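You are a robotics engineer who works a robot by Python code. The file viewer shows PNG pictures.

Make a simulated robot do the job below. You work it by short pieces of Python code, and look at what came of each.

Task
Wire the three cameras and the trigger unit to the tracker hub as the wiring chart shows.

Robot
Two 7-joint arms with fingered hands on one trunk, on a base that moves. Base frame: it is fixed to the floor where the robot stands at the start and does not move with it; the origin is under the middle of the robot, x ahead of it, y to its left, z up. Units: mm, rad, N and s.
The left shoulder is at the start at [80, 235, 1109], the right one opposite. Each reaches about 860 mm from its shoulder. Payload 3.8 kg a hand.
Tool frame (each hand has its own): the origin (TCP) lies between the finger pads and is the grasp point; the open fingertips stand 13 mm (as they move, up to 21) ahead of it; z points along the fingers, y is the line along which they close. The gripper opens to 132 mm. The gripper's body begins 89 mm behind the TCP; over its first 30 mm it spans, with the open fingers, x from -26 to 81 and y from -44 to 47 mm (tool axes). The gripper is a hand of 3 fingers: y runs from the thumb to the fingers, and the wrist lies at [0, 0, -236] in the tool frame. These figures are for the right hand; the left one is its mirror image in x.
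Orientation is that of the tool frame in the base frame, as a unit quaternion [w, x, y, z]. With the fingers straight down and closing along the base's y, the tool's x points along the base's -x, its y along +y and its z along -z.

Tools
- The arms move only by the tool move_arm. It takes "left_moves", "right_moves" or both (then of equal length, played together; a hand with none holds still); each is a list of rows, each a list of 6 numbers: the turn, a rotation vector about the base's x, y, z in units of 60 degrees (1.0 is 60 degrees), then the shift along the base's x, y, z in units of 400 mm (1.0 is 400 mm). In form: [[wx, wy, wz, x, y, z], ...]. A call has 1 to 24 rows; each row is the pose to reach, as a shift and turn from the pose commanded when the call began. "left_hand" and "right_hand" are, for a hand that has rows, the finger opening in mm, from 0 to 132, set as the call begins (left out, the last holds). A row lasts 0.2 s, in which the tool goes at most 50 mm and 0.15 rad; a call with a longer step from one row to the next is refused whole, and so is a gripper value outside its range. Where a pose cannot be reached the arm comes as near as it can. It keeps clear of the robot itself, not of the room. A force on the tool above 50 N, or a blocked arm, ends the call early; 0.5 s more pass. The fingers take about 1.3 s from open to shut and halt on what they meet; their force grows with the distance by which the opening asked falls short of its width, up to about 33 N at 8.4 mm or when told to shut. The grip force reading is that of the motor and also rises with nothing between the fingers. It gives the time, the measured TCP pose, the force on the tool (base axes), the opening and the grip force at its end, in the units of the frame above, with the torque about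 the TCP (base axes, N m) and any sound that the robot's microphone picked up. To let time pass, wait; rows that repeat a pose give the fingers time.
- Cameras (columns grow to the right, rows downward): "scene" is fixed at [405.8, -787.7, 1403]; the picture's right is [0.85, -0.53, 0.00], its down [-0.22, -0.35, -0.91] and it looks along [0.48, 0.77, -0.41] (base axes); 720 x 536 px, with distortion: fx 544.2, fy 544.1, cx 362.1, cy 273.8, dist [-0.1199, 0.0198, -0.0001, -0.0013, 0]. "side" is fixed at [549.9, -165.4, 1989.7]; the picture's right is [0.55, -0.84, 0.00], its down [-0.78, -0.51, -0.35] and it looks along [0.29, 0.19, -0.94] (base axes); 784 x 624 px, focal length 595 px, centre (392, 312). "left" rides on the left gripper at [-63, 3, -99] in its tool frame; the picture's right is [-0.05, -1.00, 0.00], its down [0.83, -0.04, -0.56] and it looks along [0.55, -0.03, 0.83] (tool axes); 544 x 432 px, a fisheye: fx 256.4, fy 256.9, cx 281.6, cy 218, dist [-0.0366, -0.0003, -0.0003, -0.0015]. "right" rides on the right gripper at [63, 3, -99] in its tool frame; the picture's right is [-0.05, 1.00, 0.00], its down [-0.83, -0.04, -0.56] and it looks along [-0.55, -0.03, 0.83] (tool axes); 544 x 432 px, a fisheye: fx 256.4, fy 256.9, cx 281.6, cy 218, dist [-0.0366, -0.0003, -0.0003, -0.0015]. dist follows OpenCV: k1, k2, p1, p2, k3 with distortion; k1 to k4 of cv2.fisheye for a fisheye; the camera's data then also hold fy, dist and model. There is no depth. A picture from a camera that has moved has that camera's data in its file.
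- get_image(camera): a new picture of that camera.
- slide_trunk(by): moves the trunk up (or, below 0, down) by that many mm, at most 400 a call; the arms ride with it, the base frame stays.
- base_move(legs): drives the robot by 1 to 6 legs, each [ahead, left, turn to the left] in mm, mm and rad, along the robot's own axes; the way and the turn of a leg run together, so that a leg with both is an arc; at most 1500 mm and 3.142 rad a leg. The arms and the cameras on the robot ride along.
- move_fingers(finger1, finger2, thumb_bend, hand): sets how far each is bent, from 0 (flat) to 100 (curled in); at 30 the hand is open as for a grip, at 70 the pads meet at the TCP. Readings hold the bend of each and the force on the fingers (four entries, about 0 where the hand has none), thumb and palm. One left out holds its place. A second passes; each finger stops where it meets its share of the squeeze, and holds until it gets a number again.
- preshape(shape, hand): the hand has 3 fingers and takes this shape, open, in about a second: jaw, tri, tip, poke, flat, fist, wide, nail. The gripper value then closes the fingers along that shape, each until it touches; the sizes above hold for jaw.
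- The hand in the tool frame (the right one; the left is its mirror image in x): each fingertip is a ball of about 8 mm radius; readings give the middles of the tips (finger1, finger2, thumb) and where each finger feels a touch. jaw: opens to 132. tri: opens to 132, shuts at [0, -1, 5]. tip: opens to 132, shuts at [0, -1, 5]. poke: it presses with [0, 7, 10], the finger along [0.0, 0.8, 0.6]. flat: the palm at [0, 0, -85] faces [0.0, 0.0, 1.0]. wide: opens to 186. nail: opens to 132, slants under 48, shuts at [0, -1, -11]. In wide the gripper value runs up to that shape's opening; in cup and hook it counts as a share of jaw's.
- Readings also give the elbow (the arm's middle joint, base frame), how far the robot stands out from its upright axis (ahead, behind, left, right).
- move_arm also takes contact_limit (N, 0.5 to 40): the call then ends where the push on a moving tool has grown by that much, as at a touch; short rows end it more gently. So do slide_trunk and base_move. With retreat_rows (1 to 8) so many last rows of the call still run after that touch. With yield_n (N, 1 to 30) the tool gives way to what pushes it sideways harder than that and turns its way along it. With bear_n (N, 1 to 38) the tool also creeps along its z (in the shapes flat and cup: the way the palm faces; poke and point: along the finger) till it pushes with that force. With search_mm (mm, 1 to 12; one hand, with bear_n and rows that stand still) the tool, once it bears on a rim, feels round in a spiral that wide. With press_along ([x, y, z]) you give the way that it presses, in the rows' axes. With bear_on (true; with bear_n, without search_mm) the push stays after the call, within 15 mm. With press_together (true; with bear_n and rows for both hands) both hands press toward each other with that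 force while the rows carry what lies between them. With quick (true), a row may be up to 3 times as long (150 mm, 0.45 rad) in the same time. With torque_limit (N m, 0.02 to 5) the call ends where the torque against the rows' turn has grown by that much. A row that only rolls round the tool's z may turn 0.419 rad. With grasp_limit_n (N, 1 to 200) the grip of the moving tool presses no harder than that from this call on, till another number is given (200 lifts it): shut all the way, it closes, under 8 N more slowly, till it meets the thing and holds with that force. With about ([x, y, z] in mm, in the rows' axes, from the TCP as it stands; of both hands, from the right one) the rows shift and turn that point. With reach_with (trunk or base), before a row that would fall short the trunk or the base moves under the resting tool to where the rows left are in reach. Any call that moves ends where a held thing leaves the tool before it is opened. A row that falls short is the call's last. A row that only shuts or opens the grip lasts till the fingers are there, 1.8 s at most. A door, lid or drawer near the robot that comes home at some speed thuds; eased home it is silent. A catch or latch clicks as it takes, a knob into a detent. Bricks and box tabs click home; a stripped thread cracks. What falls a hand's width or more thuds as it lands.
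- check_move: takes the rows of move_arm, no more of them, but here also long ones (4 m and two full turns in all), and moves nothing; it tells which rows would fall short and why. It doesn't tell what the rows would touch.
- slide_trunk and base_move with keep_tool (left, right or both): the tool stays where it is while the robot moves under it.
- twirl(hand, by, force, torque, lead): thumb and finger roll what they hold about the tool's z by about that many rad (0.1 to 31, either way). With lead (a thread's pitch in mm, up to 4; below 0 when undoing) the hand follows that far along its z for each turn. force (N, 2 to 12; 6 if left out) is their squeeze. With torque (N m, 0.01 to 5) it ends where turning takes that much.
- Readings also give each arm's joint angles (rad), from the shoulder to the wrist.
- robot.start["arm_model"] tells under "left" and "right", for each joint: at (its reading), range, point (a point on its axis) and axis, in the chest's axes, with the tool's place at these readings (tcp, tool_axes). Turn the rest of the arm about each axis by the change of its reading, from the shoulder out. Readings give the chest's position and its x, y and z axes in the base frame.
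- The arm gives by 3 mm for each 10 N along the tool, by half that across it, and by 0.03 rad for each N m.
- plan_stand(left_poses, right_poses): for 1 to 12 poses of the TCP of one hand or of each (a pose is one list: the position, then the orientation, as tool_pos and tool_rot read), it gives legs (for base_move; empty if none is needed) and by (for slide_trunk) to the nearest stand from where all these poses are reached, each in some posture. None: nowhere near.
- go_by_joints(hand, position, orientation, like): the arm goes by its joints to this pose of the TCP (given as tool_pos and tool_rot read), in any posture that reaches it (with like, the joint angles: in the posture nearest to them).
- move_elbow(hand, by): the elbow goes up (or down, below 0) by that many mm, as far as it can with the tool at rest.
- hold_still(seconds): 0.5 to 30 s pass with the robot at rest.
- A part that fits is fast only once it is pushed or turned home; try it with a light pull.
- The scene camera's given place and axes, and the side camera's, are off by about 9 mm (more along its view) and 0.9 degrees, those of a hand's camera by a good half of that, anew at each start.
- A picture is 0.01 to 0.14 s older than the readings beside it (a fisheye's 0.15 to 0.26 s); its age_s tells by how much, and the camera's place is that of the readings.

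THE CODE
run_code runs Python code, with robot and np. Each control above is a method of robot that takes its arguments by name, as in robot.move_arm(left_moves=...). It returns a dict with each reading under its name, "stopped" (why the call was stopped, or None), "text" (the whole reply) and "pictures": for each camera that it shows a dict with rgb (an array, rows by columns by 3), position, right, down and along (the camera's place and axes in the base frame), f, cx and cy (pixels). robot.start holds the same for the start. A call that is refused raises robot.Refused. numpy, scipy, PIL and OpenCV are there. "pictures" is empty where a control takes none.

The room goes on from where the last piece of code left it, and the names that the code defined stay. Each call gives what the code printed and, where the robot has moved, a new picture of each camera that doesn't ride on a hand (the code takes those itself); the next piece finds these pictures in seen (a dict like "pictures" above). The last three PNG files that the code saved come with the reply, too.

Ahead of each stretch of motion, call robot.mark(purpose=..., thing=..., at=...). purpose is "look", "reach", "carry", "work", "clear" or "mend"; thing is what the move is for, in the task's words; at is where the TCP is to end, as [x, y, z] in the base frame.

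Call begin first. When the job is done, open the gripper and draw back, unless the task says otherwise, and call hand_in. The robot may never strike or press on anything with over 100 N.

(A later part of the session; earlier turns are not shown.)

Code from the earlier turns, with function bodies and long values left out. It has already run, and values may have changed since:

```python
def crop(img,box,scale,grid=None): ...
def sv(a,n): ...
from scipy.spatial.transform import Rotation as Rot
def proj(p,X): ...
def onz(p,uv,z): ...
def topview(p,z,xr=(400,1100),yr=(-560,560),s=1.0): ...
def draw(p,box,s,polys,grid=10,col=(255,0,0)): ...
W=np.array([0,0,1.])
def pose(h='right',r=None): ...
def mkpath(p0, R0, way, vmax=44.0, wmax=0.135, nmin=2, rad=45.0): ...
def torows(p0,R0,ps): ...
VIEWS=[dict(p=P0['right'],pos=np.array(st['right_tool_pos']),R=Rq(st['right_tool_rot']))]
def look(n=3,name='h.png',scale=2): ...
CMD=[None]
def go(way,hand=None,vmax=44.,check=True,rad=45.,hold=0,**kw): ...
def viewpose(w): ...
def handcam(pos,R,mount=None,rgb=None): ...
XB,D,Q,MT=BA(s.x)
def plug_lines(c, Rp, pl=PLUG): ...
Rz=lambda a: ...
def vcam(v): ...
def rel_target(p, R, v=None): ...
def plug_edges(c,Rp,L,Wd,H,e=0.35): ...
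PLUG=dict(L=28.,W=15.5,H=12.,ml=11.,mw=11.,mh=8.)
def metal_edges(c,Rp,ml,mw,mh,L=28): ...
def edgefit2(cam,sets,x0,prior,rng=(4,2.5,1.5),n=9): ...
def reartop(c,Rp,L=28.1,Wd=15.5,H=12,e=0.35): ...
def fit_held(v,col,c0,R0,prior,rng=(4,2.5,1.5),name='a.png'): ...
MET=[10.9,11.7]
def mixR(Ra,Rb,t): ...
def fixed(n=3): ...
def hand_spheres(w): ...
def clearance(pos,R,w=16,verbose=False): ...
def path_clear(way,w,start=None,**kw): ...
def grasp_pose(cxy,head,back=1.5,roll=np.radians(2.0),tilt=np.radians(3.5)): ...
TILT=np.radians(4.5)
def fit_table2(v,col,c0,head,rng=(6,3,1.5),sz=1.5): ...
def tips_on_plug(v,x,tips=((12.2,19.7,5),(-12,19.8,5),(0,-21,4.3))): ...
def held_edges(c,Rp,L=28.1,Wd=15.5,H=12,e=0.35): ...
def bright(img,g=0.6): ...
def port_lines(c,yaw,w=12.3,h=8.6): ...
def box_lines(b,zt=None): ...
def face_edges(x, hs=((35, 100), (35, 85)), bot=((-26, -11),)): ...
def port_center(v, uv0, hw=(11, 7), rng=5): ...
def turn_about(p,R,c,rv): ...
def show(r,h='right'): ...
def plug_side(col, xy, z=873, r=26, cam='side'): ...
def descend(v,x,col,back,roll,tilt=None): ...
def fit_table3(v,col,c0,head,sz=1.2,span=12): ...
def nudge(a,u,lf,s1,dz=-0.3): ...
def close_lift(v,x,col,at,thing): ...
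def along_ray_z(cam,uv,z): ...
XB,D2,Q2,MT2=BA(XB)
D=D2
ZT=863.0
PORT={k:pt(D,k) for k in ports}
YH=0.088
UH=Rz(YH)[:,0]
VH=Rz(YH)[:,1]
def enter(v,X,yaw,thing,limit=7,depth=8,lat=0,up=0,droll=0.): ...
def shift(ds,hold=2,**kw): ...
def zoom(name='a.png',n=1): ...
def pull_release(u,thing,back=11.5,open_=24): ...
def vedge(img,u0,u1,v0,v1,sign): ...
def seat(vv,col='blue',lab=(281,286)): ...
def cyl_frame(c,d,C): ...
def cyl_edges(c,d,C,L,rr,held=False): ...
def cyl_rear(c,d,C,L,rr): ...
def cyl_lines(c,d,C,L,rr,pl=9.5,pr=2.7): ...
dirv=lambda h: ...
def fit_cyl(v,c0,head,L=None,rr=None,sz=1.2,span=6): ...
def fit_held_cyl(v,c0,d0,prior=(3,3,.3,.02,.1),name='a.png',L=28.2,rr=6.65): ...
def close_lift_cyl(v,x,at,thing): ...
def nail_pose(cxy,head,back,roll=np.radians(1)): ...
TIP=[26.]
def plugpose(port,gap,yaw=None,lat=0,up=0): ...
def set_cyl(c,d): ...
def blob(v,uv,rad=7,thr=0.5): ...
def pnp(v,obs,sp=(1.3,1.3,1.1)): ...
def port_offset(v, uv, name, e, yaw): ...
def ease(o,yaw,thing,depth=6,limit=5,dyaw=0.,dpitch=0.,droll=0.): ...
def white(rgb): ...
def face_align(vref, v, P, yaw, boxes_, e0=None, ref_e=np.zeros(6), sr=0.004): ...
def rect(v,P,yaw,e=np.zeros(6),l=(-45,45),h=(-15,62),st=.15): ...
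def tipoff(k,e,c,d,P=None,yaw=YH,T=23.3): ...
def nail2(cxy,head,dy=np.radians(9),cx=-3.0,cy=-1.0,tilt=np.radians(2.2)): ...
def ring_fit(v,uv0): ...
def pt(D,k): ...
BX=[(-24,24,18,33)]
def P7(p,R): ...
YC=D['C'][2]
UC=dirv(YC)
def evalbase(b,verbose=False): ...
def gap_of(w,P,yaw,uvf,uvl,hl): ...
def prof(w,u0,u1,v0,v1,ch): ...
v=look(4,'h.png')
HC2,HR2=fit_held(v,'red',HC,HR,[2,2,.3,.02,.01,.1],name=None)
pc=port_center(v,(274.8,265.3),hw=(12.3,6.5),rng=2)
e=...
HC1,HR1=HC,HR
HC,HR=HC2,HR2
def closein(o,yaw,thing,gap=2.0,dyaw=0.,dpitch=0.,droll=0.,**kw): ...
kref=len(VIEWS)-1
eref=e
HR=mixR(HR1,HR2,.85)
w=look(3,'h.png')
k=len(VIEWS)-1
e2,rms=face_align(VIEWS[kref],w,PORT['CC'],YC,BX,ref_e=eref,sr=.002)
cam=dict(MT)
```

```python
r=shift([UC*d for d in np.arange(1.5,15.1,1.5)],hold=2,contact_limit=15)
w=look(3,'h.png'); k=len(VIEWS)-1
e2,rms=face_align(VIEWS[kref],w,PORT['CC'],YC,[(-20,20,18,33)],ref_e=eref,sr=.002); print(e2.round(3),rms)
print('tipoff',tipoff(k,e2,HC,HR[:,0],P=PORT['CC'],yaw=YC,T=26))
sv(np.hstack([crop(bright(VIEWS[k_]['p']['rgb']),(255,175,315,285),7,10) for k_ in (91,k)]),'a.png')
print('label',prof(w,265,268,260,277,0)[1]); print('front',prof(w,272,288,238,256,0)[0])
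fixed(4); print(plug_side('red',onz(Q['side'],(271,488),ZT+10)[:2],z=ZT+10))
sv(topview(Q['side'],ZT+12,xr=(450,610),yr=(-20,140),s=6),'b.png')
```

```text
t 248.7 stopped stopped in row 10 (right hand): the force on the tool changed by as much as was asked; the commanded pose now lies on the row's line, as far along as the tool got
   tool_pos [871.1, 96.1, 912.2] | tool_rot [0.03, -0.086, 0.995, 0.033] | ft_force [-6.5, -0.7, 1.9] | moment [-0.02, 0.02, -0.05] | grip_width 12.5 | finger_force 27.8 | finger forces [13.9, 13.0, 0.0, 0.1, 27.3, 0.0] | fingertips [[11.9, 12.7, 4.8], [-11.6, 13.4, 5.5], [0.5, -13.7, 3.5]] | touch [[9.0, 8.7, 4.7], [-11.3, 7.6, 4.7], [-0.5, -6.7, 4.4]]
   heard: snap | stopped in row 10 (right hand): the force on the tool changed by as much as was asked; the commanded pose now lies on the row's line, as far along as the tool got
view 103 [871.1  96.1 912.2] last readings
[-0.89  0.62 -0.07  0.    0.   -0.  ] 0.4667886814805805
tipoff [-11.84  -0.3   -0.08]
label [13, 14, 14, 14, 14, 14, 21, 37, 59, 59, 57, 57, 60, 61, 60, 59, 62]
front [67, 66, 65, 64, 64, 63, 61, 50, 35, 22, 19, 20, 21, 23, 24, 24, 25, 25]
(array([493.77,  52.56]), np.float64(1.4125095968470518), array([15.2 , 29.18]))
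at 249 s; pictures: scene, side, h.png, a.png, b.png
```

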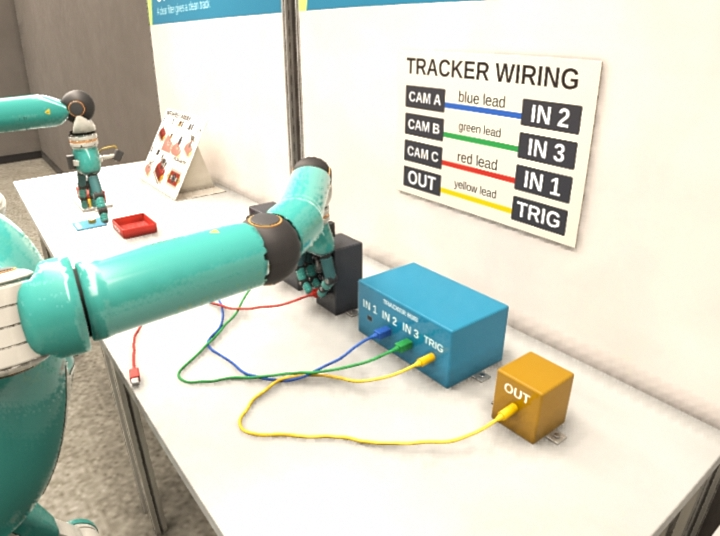

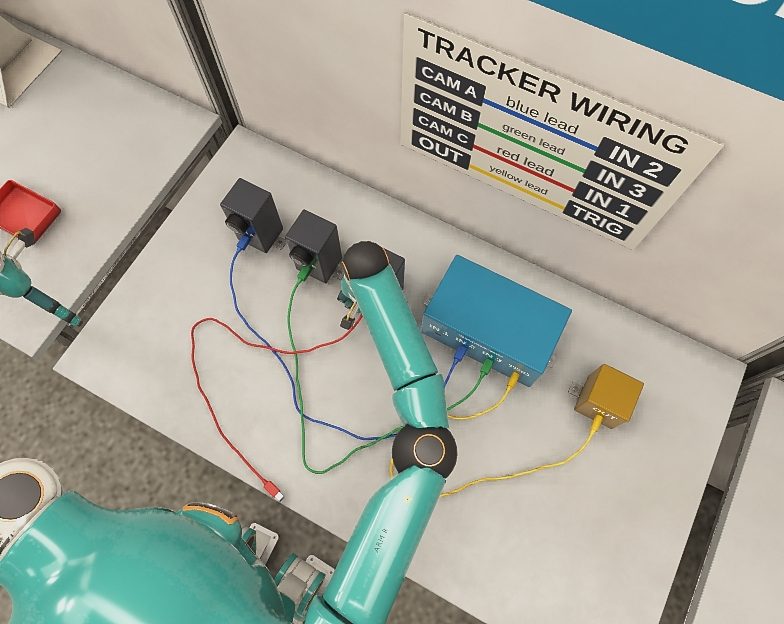

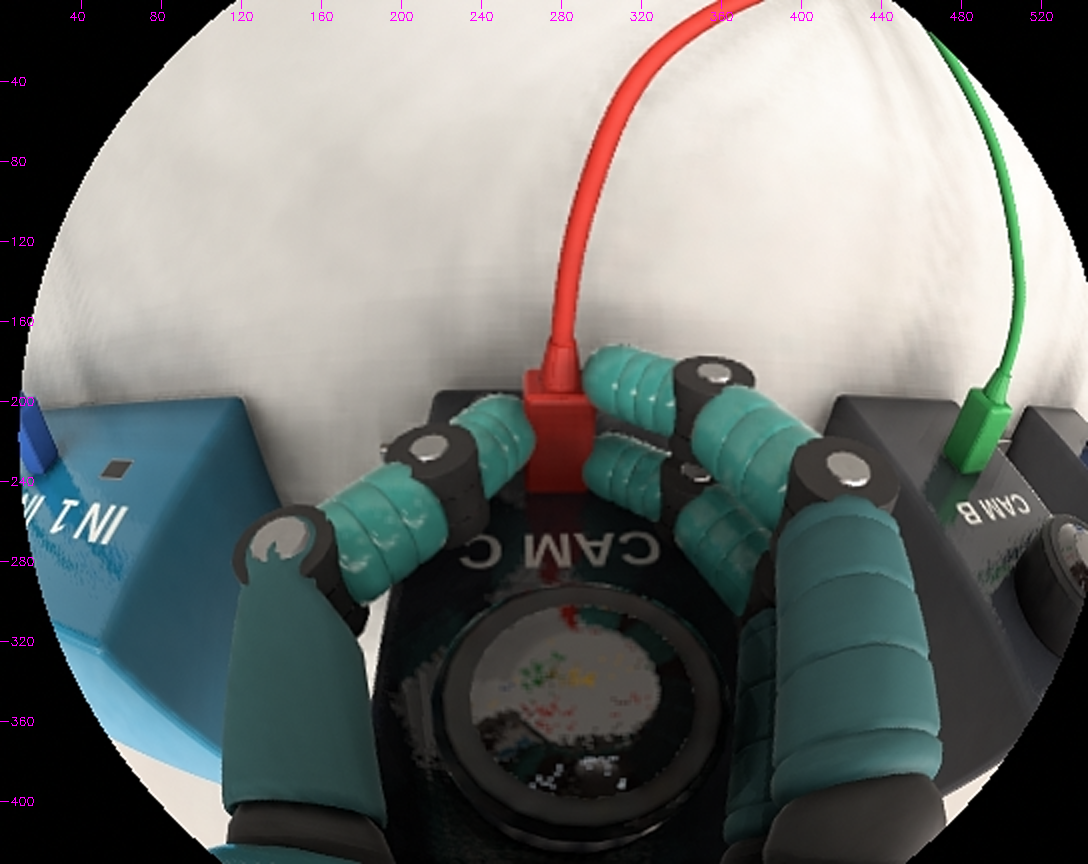

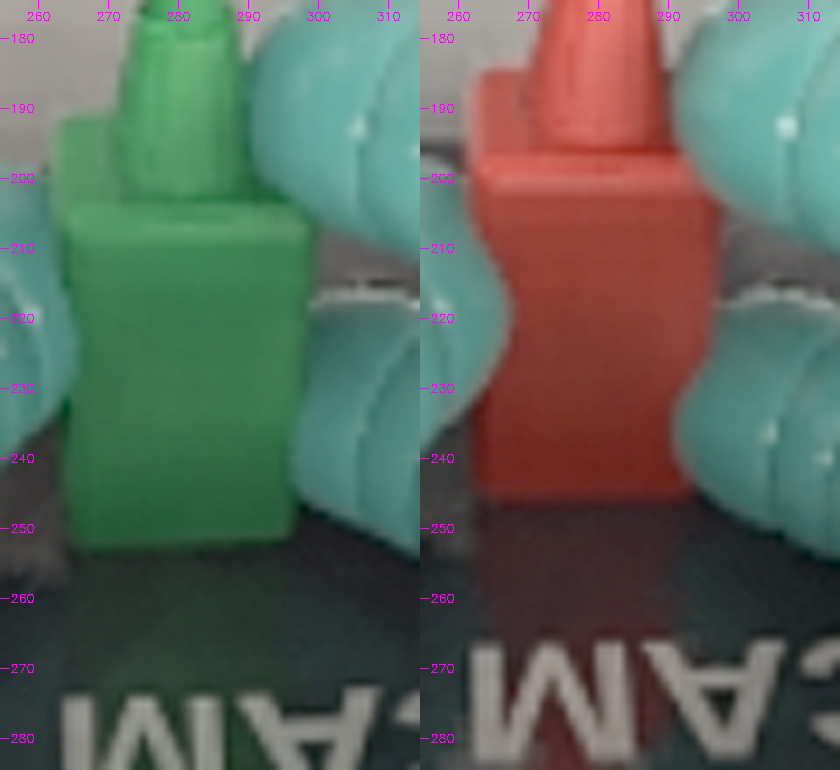

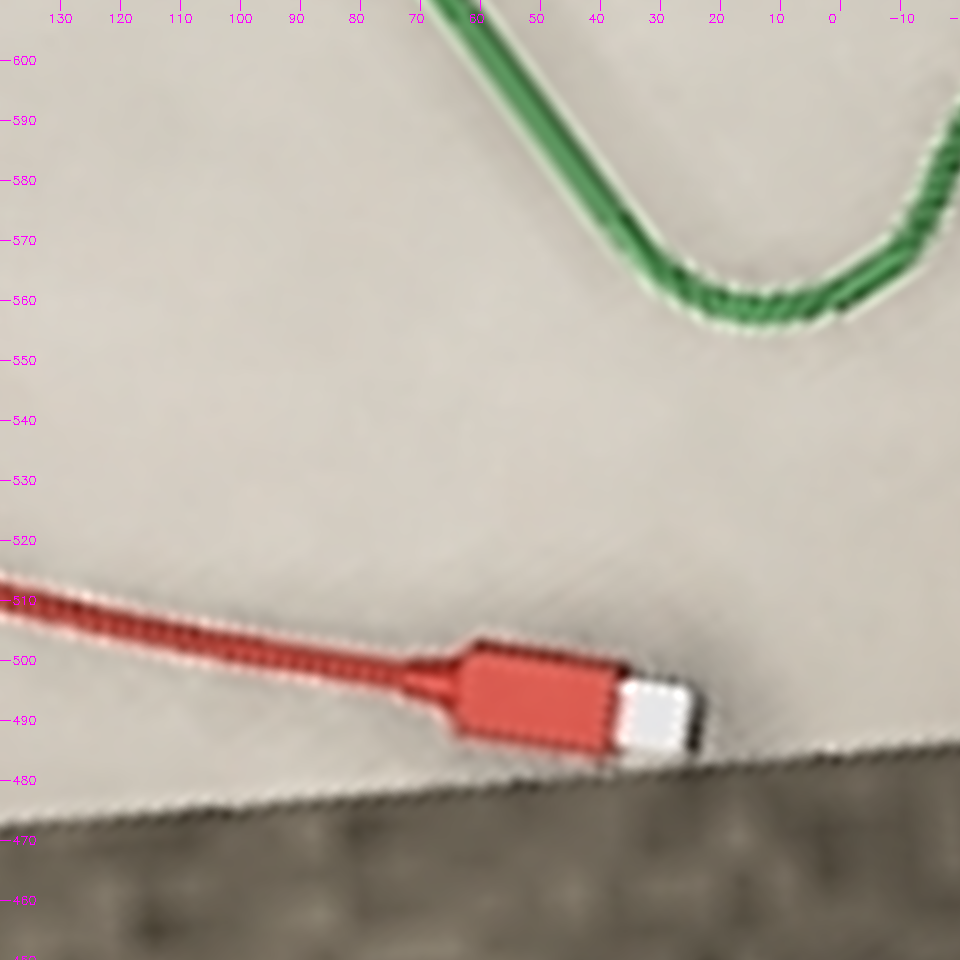

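```python
r1=np.array([495.5,53.]); h1=-1.70
pg,Rg=grasp_pose(r1,h1,2.0,tilt=TILT,roll=np.radians(1)); p0,R0=pose()
way=[(p0-UC*26+W*13,R0),(p0-UC*95+W*48,mixR(R0,Rg,.12)),(pg+np.array([50,0,50]),mixR(R0,Rg,.9)),(pg+W*22,Rg)]
ps=mkpath(p0,R0,way,rad=25); print(len(ps),path_clear(way,24,rad=25))
c=robot.check_move(right_moves=torows(p0,R0,ps+[(pg-np.array([4,4,2]),Rg)]))['text']; print(c)
assert 'every row is in reach' in c
robot.mark(purpose='clear',thing='red lead plug in CAM C',at=way[1][0].round(1).tolist())
r=shift([-UC*2.3+W*.4],hold=0)
r=robot.move_arm(right_moves=[[0]*6]*2,right_hand=24); show(r); CMD[0]=None
i2=robot.get_image(camera='right')['pictures']['right']; sv(crop(bright(i2['rgb']),(235,175,335,295),7,10),'b.png')
p0,R0=pose(); way[0]=(p0-UC*25+W*13,R0)
robot.mark(purpose='reach',thing='red lead plug for IN 1',at=pg.round(1).tolist())
r=go(way,rad=25,hold=3)
v=look(3,'h.png')
x,e=fit_table3(v,'red',r1,h1); print(x,e)
cc=vcam(v); sv(draw(cc,(220,120,350,270),6,plug_lines(np.r_[x[:2],ZT+6+x[3]],Rz(x[2]),dict(PLUG,ml=MET[0],mw=MET[1])),10),'a.png')
```

```text
17 (('Clens', (np.float64(0.7), [-12.0, 34.0, -75.0])), [866.0, 96.0, 915.0])
every row is in reach
right fingertips at the last pose, as now bent (base frame): [[509.0, 61.0, 869.0], [505.0, 37.0, 871.0], [481.0, 53.0, 871.0]]
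t 249.1 stopped None
   tool_pos [870.9, 95.9, 912.1] | tool_rot [0.031, -0.087, 0.995, 0.033] | ft_force [-3.3, 0.3, 2.7] | moment [0.02, -0.01, 0.01] | grip_width 12.5 | finger_force 28.1 | finger forces [13.4, 13.6, 0.0, 0.1, 26.0, 0.0] | fingertips [[11.9, 12.7, 4.8], [-11.6, 13.4, 5.5], [0.5, -13.7, 3.5]] | touch [[8.8, 8.2, 4.5], [-11.4, 6.8, 4.6], [-0.8, -8.4, 4.1]]
t 250.5 stopped None
   tool_pos [870.0, 95.2, 912.1] | tool_rot [0.032, -0.086, 0.995, 0.034] | ft_force [0.2, -0.1, -0.6] | moment [0.0, -0.03, -0.02] | grip_width 23.0 | finger_force 0.1 | finger forces [0.0, 0.1, 0.0, 0.0, 0.0, 0.0] | fingertips [[11.4, 19.0, 5.1], [-12.2, 17.8, 5.8], [-0.2, -18.3, 4.8]] | touch None
t 254.6 stopped None
   tool_pos [497.3, 55.4, 897.0] | tool_rot [0.036, 0.753, 0.656, -0.024] | ft_force [-0.1, -0.2, -0.5] | moment [0.0, -0.01, -0.04] | grip_width 25.2 | finger_force 0.0 | finger forces [0.0, 0.0, 0.0, 0.0, 0.1, 0.1] | fingertips [[11.9, 20.2, 5.1], [-12.7, 19.4, 5.2], [-0.1, -20.6, 3.5]] | touch None
view 104 [497.3  55.4 897. ] last readings
[495.67  54.14  -1.73  -0.09] 0.14711511921461928
at 255 s; pictures: scene, side, b.png, h.png, a.png
```

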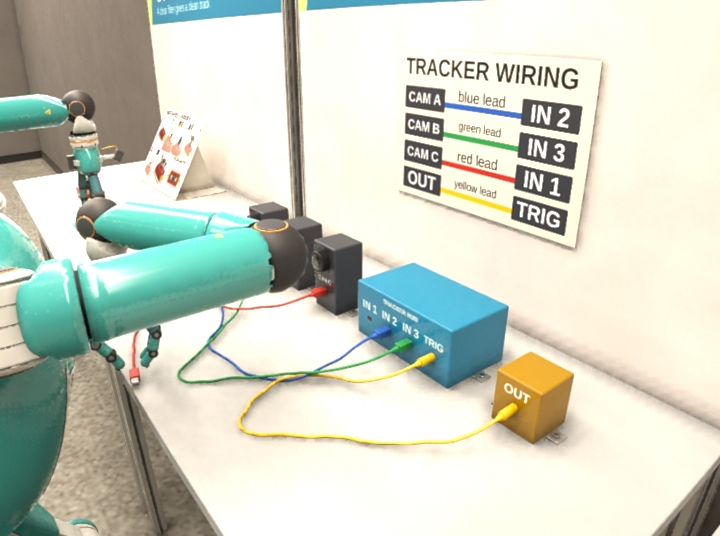

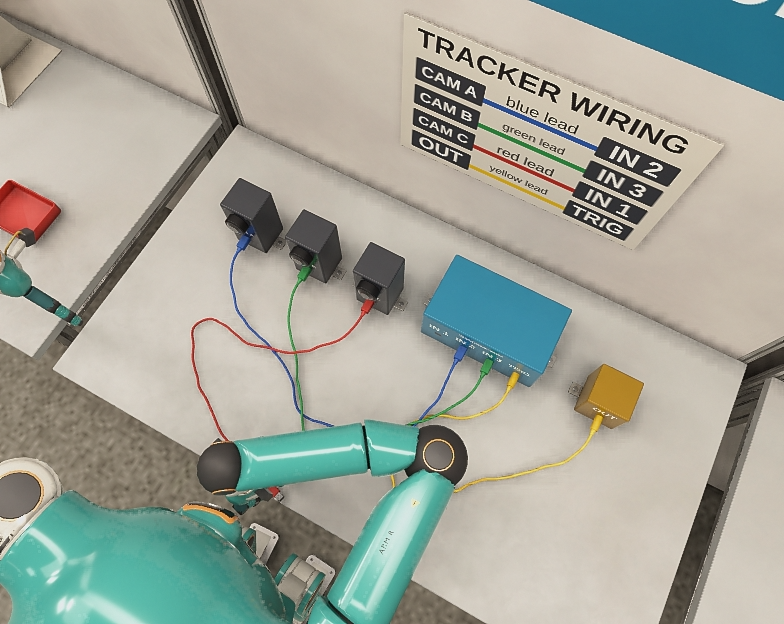

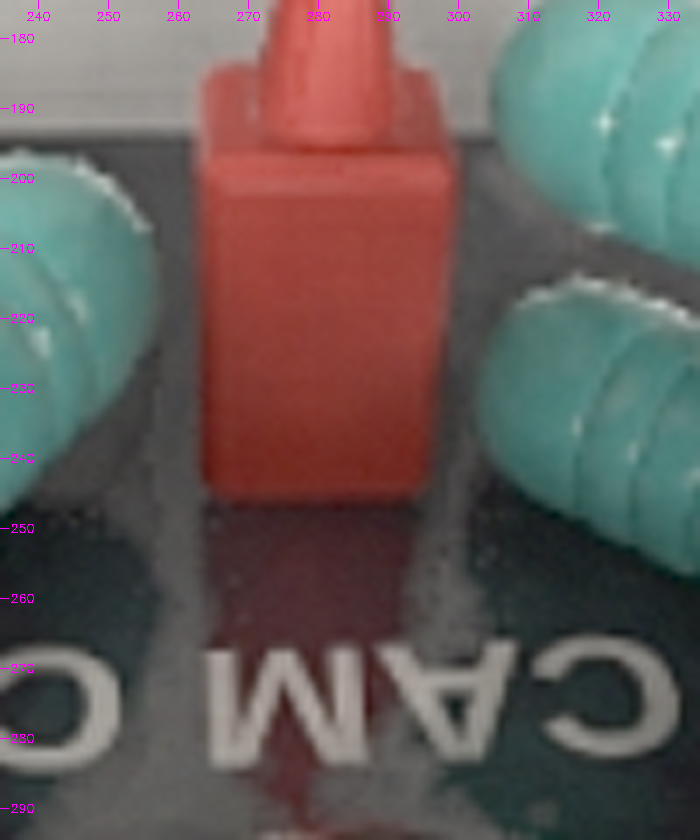

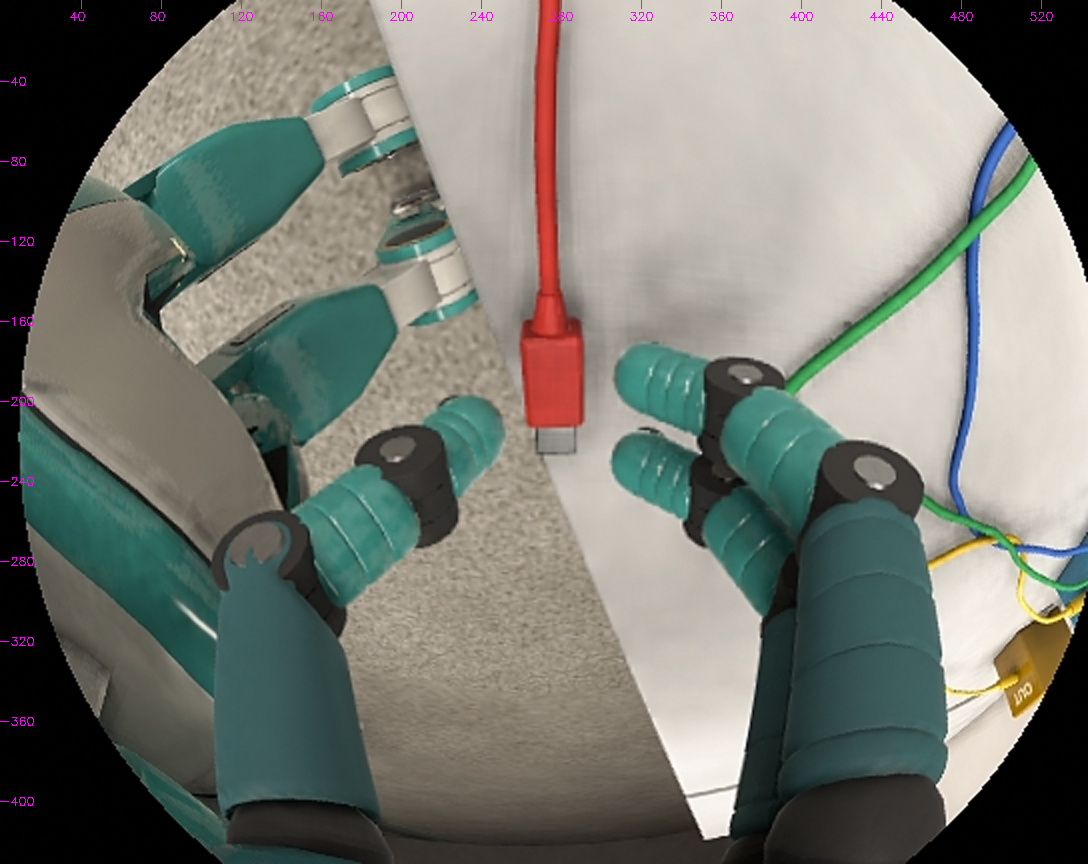

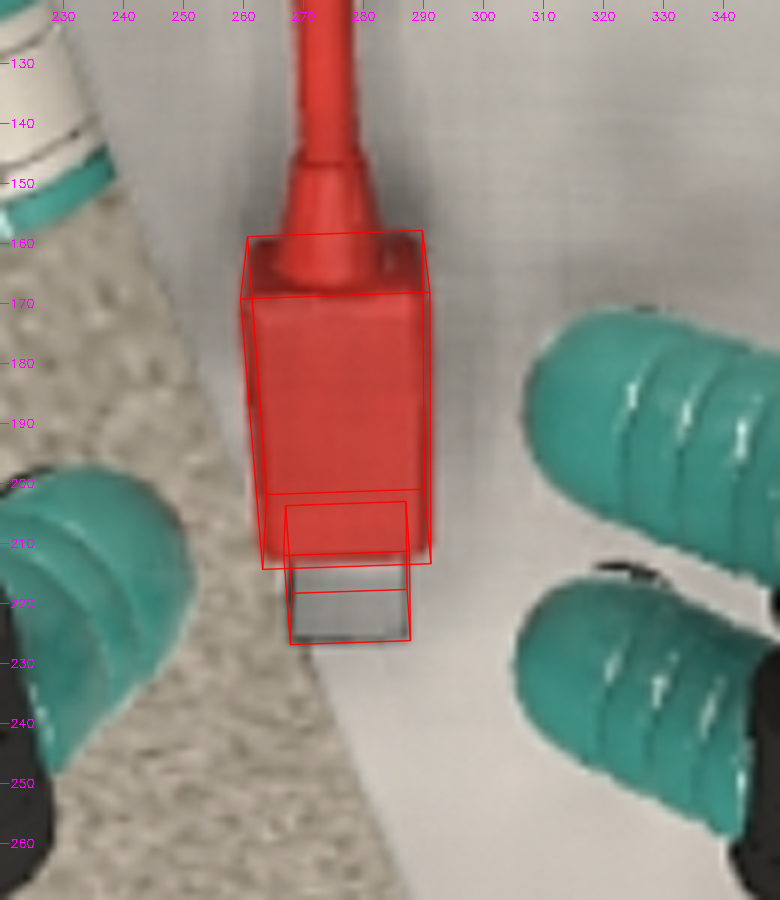

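```python
pg,Rg=grasp_pose(x[:2]+np.array([0.7,0]),x[2],2.3,tilt=TILT,roll=np.radians(1))
r=go([rel_target(pg+W*10,Rg,v),rel_target(pg-W*2.5,Rg,v)],vmax=6,rad=6,contact_limit=2.5,hold=1)
v=look(3,None)
x,e=fit_table3(v,'red',x[:2],x[2],span=6); print(x,e)
a,u_,lf_=tips_on_plug(v,x)
cc=vcam(v); sv(draw(cc,(220,140,350,280),6,plug_lines(np.r_[x[:2],ZT+6+x[3]],Rz(x[2]),dict(PLUG,ml=MET[0],mw=MET[1])),10),'a.png')
```

```text
t 256.2 stopped None
   tool_pos [497.7, 57.2, 875.8] | tool_rot [0.032, 0.759, 0.649, -0.027] | ft_force [0.9, -0.6, 0.0] | moment [0.03, -0.01, 0.0] | grip_width 25.3 | finger_force 0.3 | finger forces [0.5, 0.0, 0.0, 0.0, 0.0, 0.0] | fingertips [[11.9, 20.2, 5.1], [-12.7, 19.4, 5.2], [-0.1, -20.6, 3.5]] | touch [[15.9, 19.1, 13.7], None, None]
view 105 [497.7  57.2 875.8] last readings
[496.06  53.99  -1.73  -0.49] 0.21189114278735227
rear,front,thumb: from front / side / height [[29.1, 22.0, 7.3], [5.0, 22.2, 9.3], [16.8, -18.6, 8.4]]
at 256 s; pictures: scene, side, a.png
```

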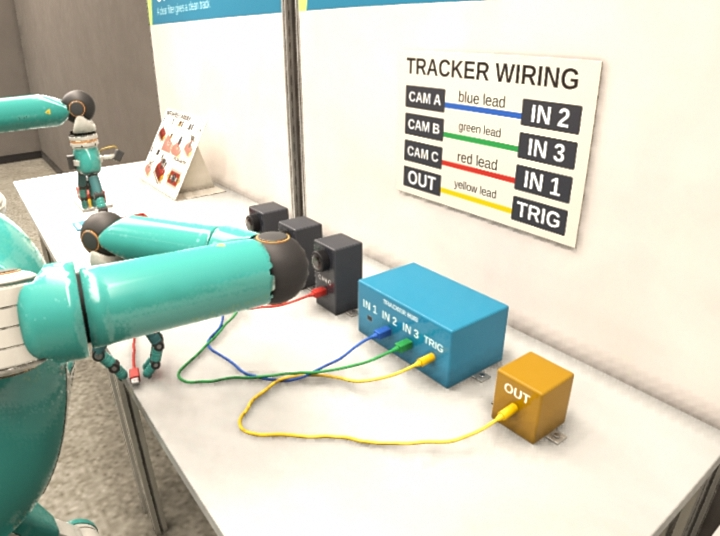

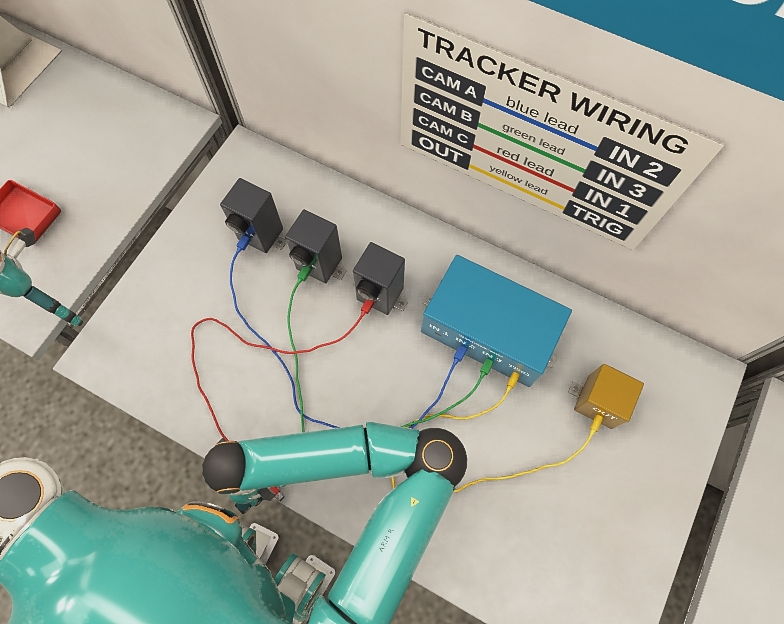

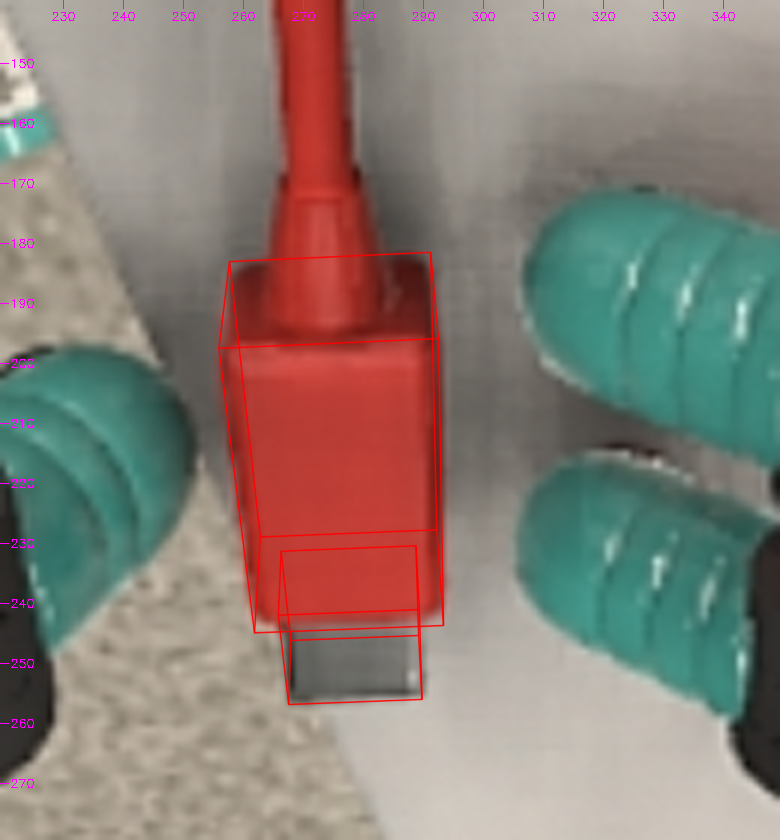

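```python
v2,(HC,HR)=close_lift(v,x,'red',PORT['IN1']-UH*30+W*5,'red lead plug to IN 1'); print(HC,HR)
```

```text
before [-2.7  -2.41  7.21]
t 257.7 stopped None
   tool_pos [497.6, 57.1, 875.9] | tool_rot [0.032, 0.759, 0.649, -0.027] | ft_force [-0.1, 0.0, 1.5] | moment [0.02, -0.02, -0.05] | grip_width 11.2 | finger_force 19.2 | finger forces [11.7, 11.3, 0.0, 0.1, 22.3, 0.0] | fingertips [[12.0, 12.8, 4.5], [-12.0, 12.1, 5.4], [0.0, -14.1, 2.2]] | touch [[8.7, 9.1, 5.5], [-11.0, 7.1, 5.2], [0.0, -7.9, 4.2]]
t 258.5 stopped None
   tool_pos [497.4, 56.0, 889.9] | tool_rot [0.032, 0.758, 0.651, -0.028] | ft_force [-0.2, -0.5, -0.3] | moment [0.01, 0.02, 0.01] | grip_width 11.0 | finger_force 19.8 | finger forces [9.6, 10.1, 0.0, 0.0, 19.8, 0.0] | fingertips [[12.0, 12.8, 4.5], [-12.0, 12.1, 5.4], [-0.6, -14.5, 3.6]] | touch [[8.7, 9.3, 5.4], [-11.5, 7.2, 4.9], [0.2, -7.4, 4.0]]
view 106 [497.4  56.  889.9] last readings
held: shift [0.48 1.28 0.63] roll,pitch,yaw deg [ 0.51  1.56 -4.25] rms 0.29 c [-3.23 -1.1   5.49]
[-3.23 -1.1   5.49] [[-0.99 -0.08 -0.11]
 [-0.08  1.    0.04]
 [ 0.11  0.05 -0.99]]
at 259 s; pictures: scene, side, a.png
```

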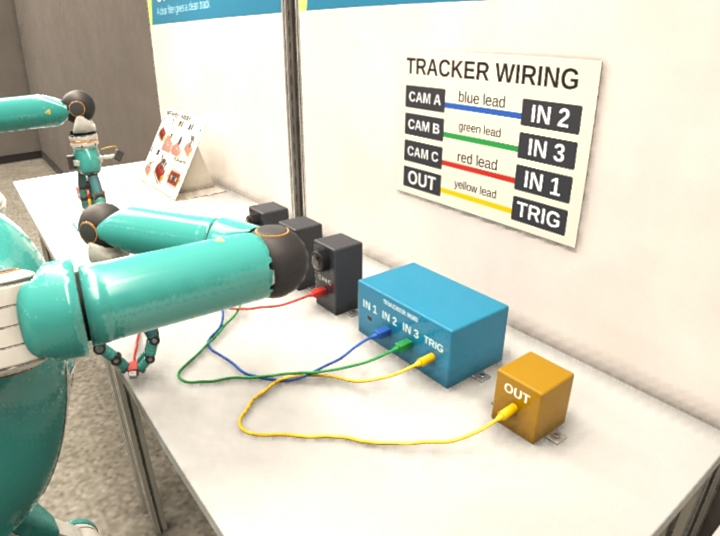

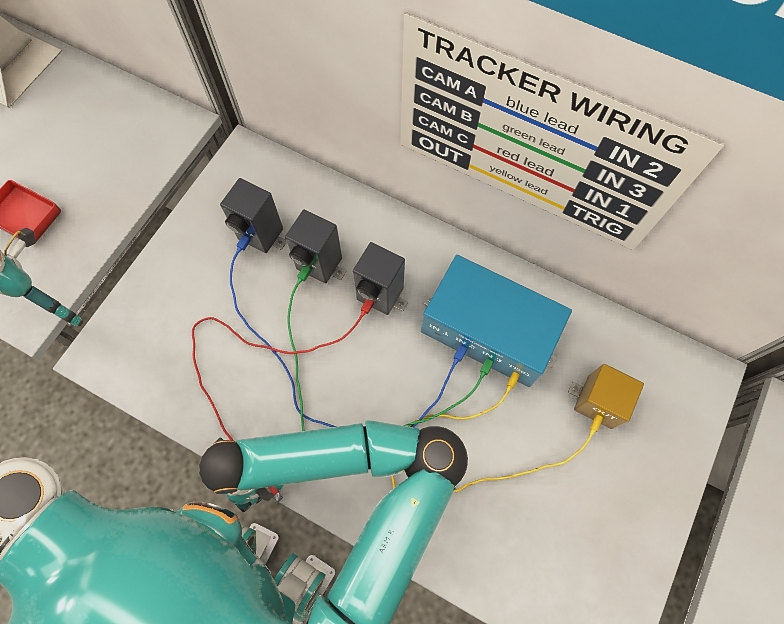

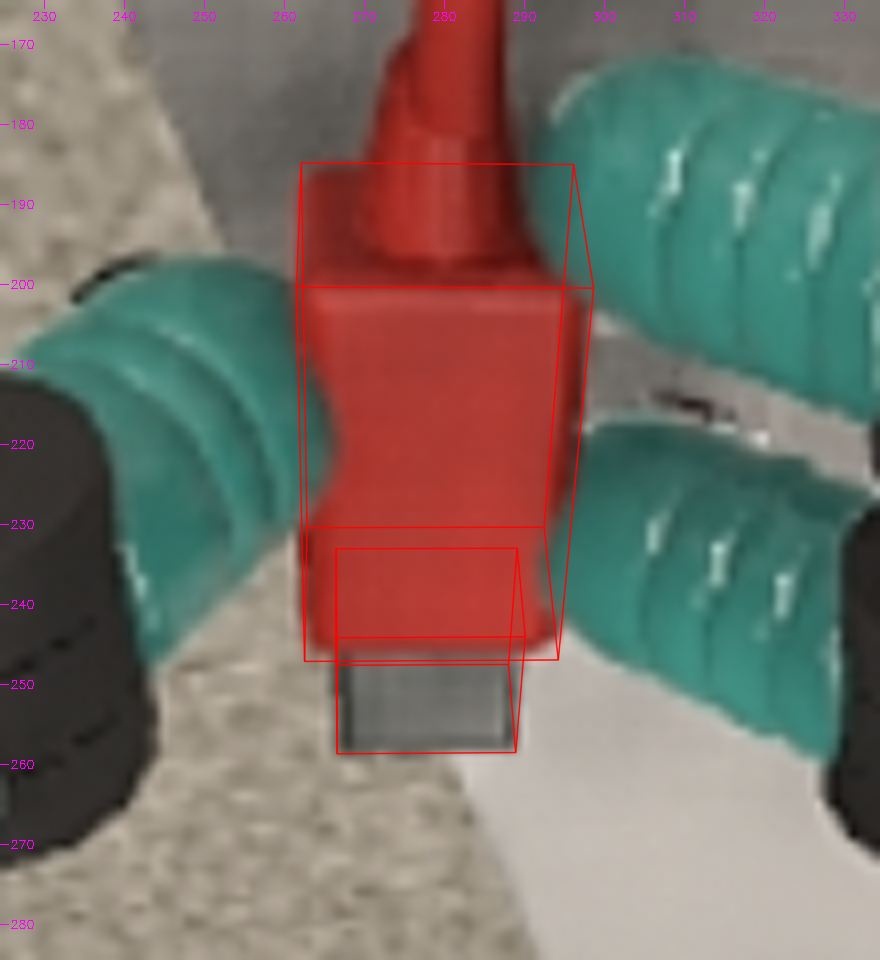

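```python
HR=HR@Rot.from_rotvec([-0.008,-0.02,0]).as_matrix(); HC=HC+np.array([0,0,.3])
pg,Rg=plugpose(PORT['IN1'],6,YH); p0,R0=pose()
way=[(np.array([555,35,955.]),mixR(R0,Rg,.22)),(pg-UH*105+VH*4+W*38,mixR(R0,Rg,.92)),(pg-UH*28+W*1,Rg),(pg,Rg)]
print(path_clear(way,13,vmax=38)); print(len(mkpath(p0,R0,way,vmax=38)))
robot.mark(purpose='carry',thing='red lead plug to IN 1',at=pg.round(1).tolist())
r=go(way,hold=3,vmax=38)
v=look(4,'h.png')
HC2,HR2=fit_held(v,'red',HC,HR,[2,2,.3,.02,.01,.1],name=None)
pos,R=viewpose(v); cam=handcam(pos,R,MT2); uv0=proj(cam,PORT['IN1'])[0]; print(uv0)
for k in ('Hbr','Hbl','Cbr','Cbl','Htr','Htl'): print(k,proj(cam,pt(D,k)))
sv(crop(bright(v['p']['rgb']),(235,175,335,295),8,10),'a.png')
img=bright(v['p']['rgb'])
sv(np.vstack([crop(img,(20,205,120,245),10,10),crop(img,(400,195,500,235),10,10)]),'b.png')
```

```text
(('H', (np.float64(16.6), [-12.0, 14.0, 5.0])), [865.0, -52.0, 911.0])
18
t 262.8 stopped None
   tool_pos [864.4, -51.4, 910.7] | tool_rot [0.044, -0.081, 0.995, 0.028] | ft_force [0.0, 0.1, 0.8] | moment [0.02, -0.02, -0.04] | grip_width 10.4 | finger_force 19.7 | finger forces [9.4, 10.7, 0.1, 0.0, 20.1, 0.0] | fingertips [[12.0, 12.8, 4.5], [-12.0, 12.1, 5.4], [-0.6, -14.5, 3.6]] | touch [[8.6, 9.7, 4.9], [-10.7, 7.6, 4.9], [-1.0, -7.5, 4.1]]
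view 107 [864.4 -51.4 910.7] last readings
held: shift [ 0.42  0.   -0.05] roll,pitch,yaw deg [ 0.12 -0.25 -0.64] rms 0.51 c [-3.65 -1.14  5.88]
[276.33 261.62]
Hbr [[ 56.03 216.74]]
Hbl [[325.81 213.08]]
Cbr [[416.9 213.9]]
Cbl [[474.63 213.68]]
Htr [[  3.86 308.97]]
Htl [[364.71 365.54]]
at 263 s; pictures: scene, side, h.png, a.png, b.png
```

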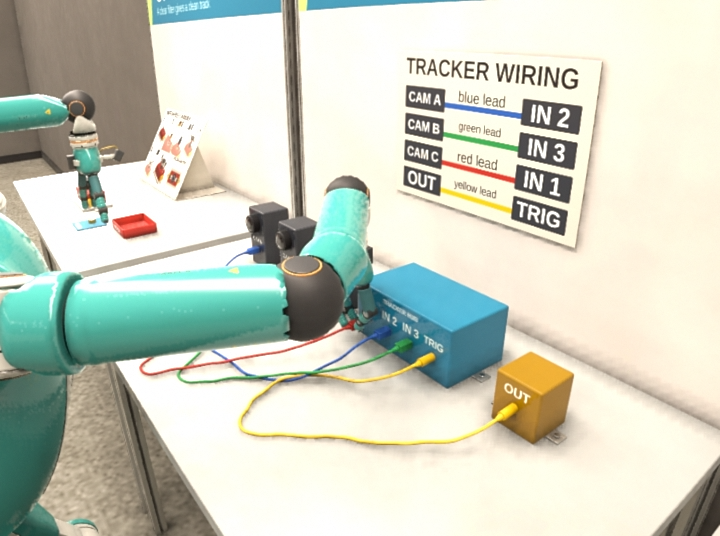

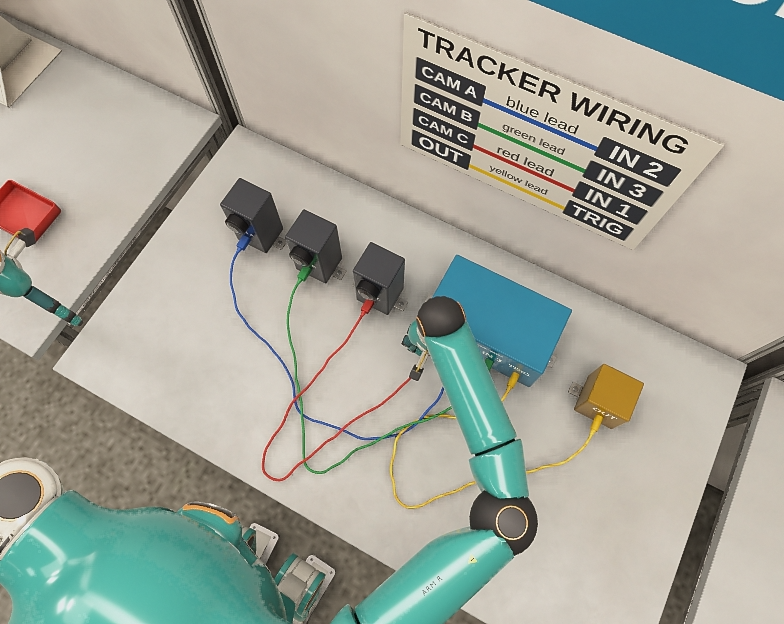

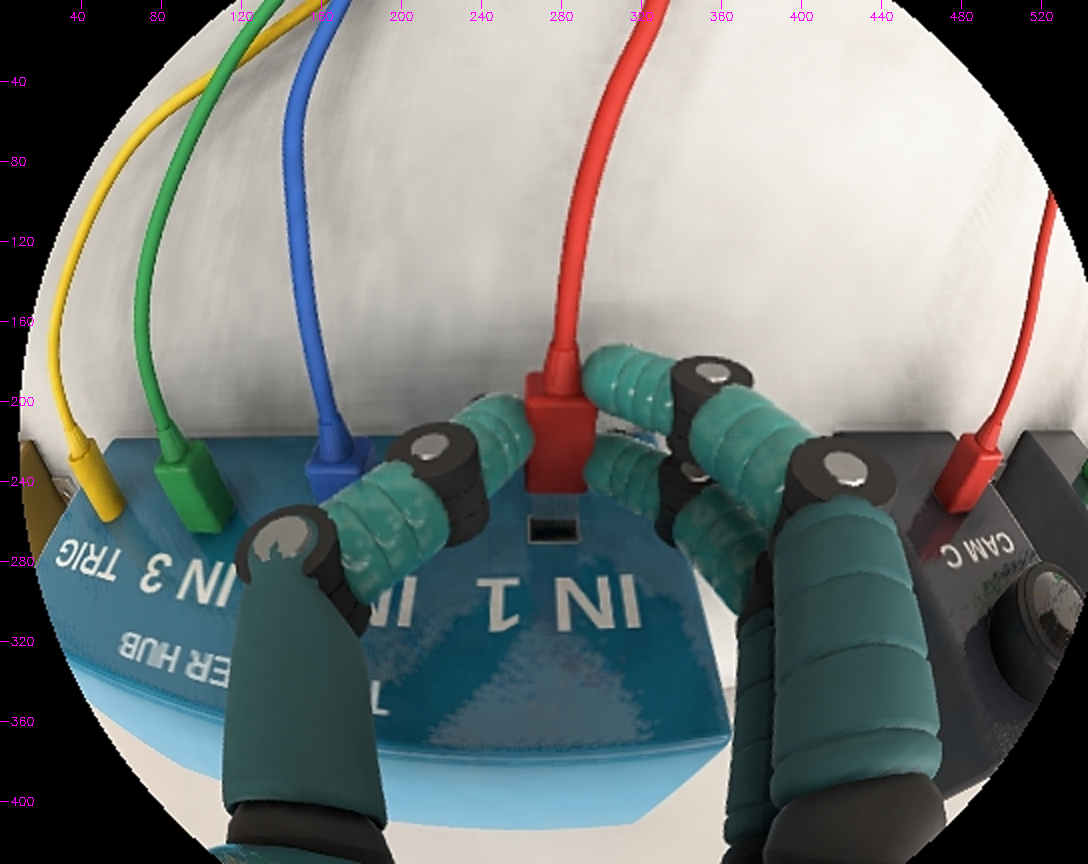

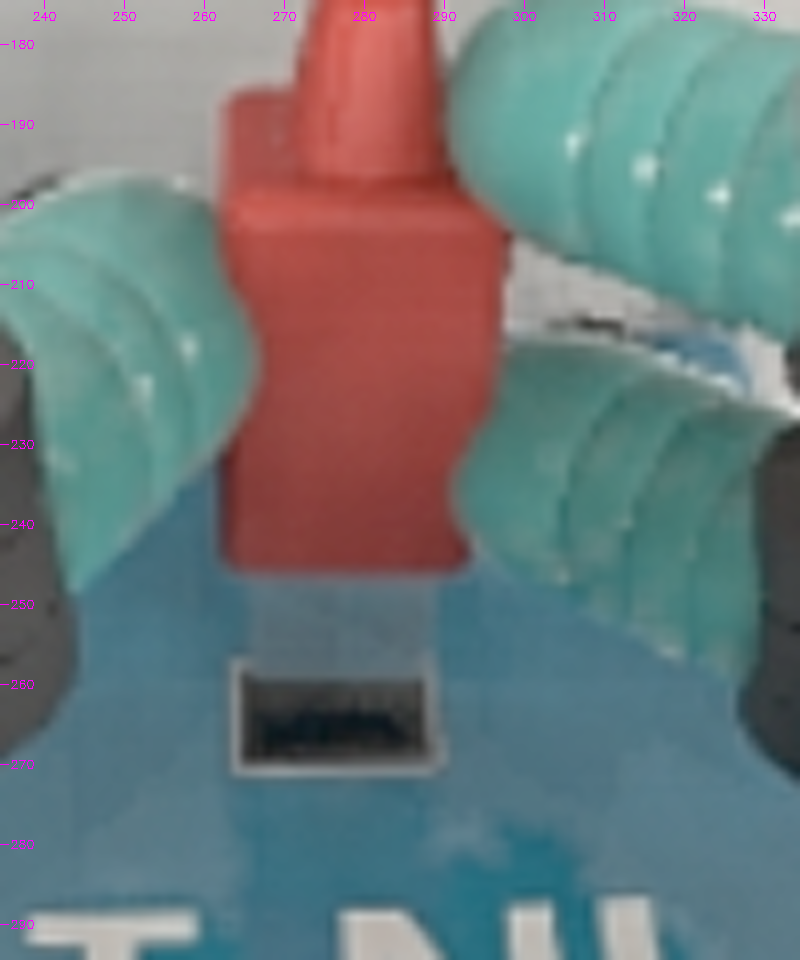

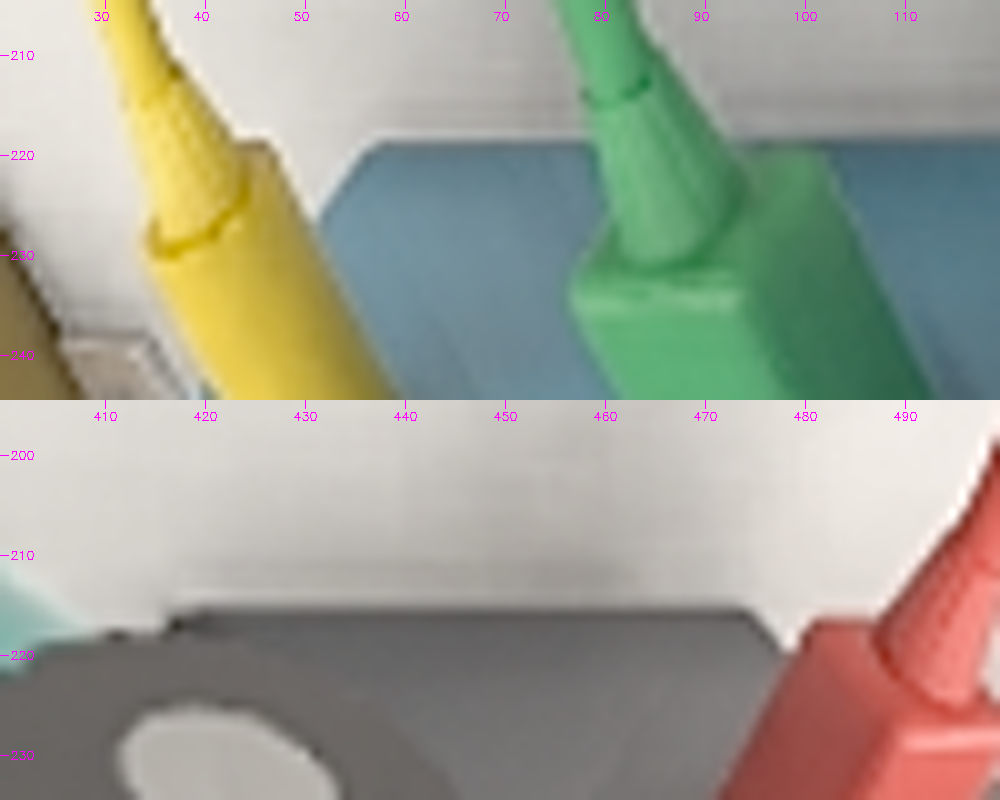

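```python
uvp=(276.4,264.0)
e=pnp(v,{'IN1':(*uvp,.5),'Hbr':(56.7,218.7,1),'Cbr':(417,215.5,1),'Cbl':(474.3,215.4,1),'Htl':(365.5,369,2)},sp=(2.5,2.5,2.5))
HC,HR=HC2,HR2; o=port_offset(v,uvp,'IN1',e,YH)
kref=len(VIEWS)-1; eref=e
assert abs(o[1])<2.5 and abs(o[2])<2.5 and 4<o[0]<10
w=closein(o*np.array([1,.7,.9]),YH,'red lead plug into IN 1',gap=2.3,dyaw=.6); k=len(VIEWS)-1
e2,rms=face_align(VIEWS[kref],w,PORT['IN1'],YH,[(-22,22,15,35)],ref_e=eref,sr=.001); print(e2.round(3),rms)
print('tipoff',tipoff(k,e2,HC,HR[:,0],P=PORT['IN1'],T=26),'ref',tipoff(kref,eref,HC,HR[:,0],P=PORT['IN1'],T=26))
cam=dict(MT); cam['rgb']=bright(w['p']['rgb'])
sv(np.hstack([crop(cam['rgb'],(245,175,315,285),8,10),draw(cam,(245,175,315,285),8,plug_lines(HC,HR,dict(PLUG,ml=MET[0],mw=MET[1])),10)]),'a.png')
```

```text
pose fix [-1.21 -0.18 -0.74] [ 0.   0.1 -0.3] res [[0.1, 0.1], [-0.5, -0.4], [-0.1, 0.2], [0.3, -0.2], [-1.1, -1.2]]
port from tip (ahead,left,up) [ 5.61 -0.27  1.34] plug yaw,pitch,roll [-0.8 -0.3  0.1]
t 264.1 stopped None
   tool_pos [867.9, -52.6, 911.0] | tool_rot [0.04, -0.088, 0.995, 0.029] | ft_force [0.0, -0.1, 0.0] | moment [0.01, -0.01, 0.01] | grip_width 10.4 | finger_force 19.3 | finger forces [9.5, 10.7, 0.1, 0.0, 20.1, 0.0] | fingertips [[12.0, 12.8, 4.5], [-12.0, 12.1, 5.4], [-0.6, -14.5, 3.6]] | touch [[8.7, 9.7, 5.1], [-10.7, 6.9, 5.0], [-1.3, -8.3, 3.9]]
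view 108 [867.9 -52.6 911. ] last readings
[-1.76  1.33 -0.02 -0.   -0.    0.  ] 0.09570484898556184
tipoff [ 3.33 -0.88  0.7 ] ref [ 5.61 -0.28  1.34]
at 264 s; pictures: scene, side, a.png
```

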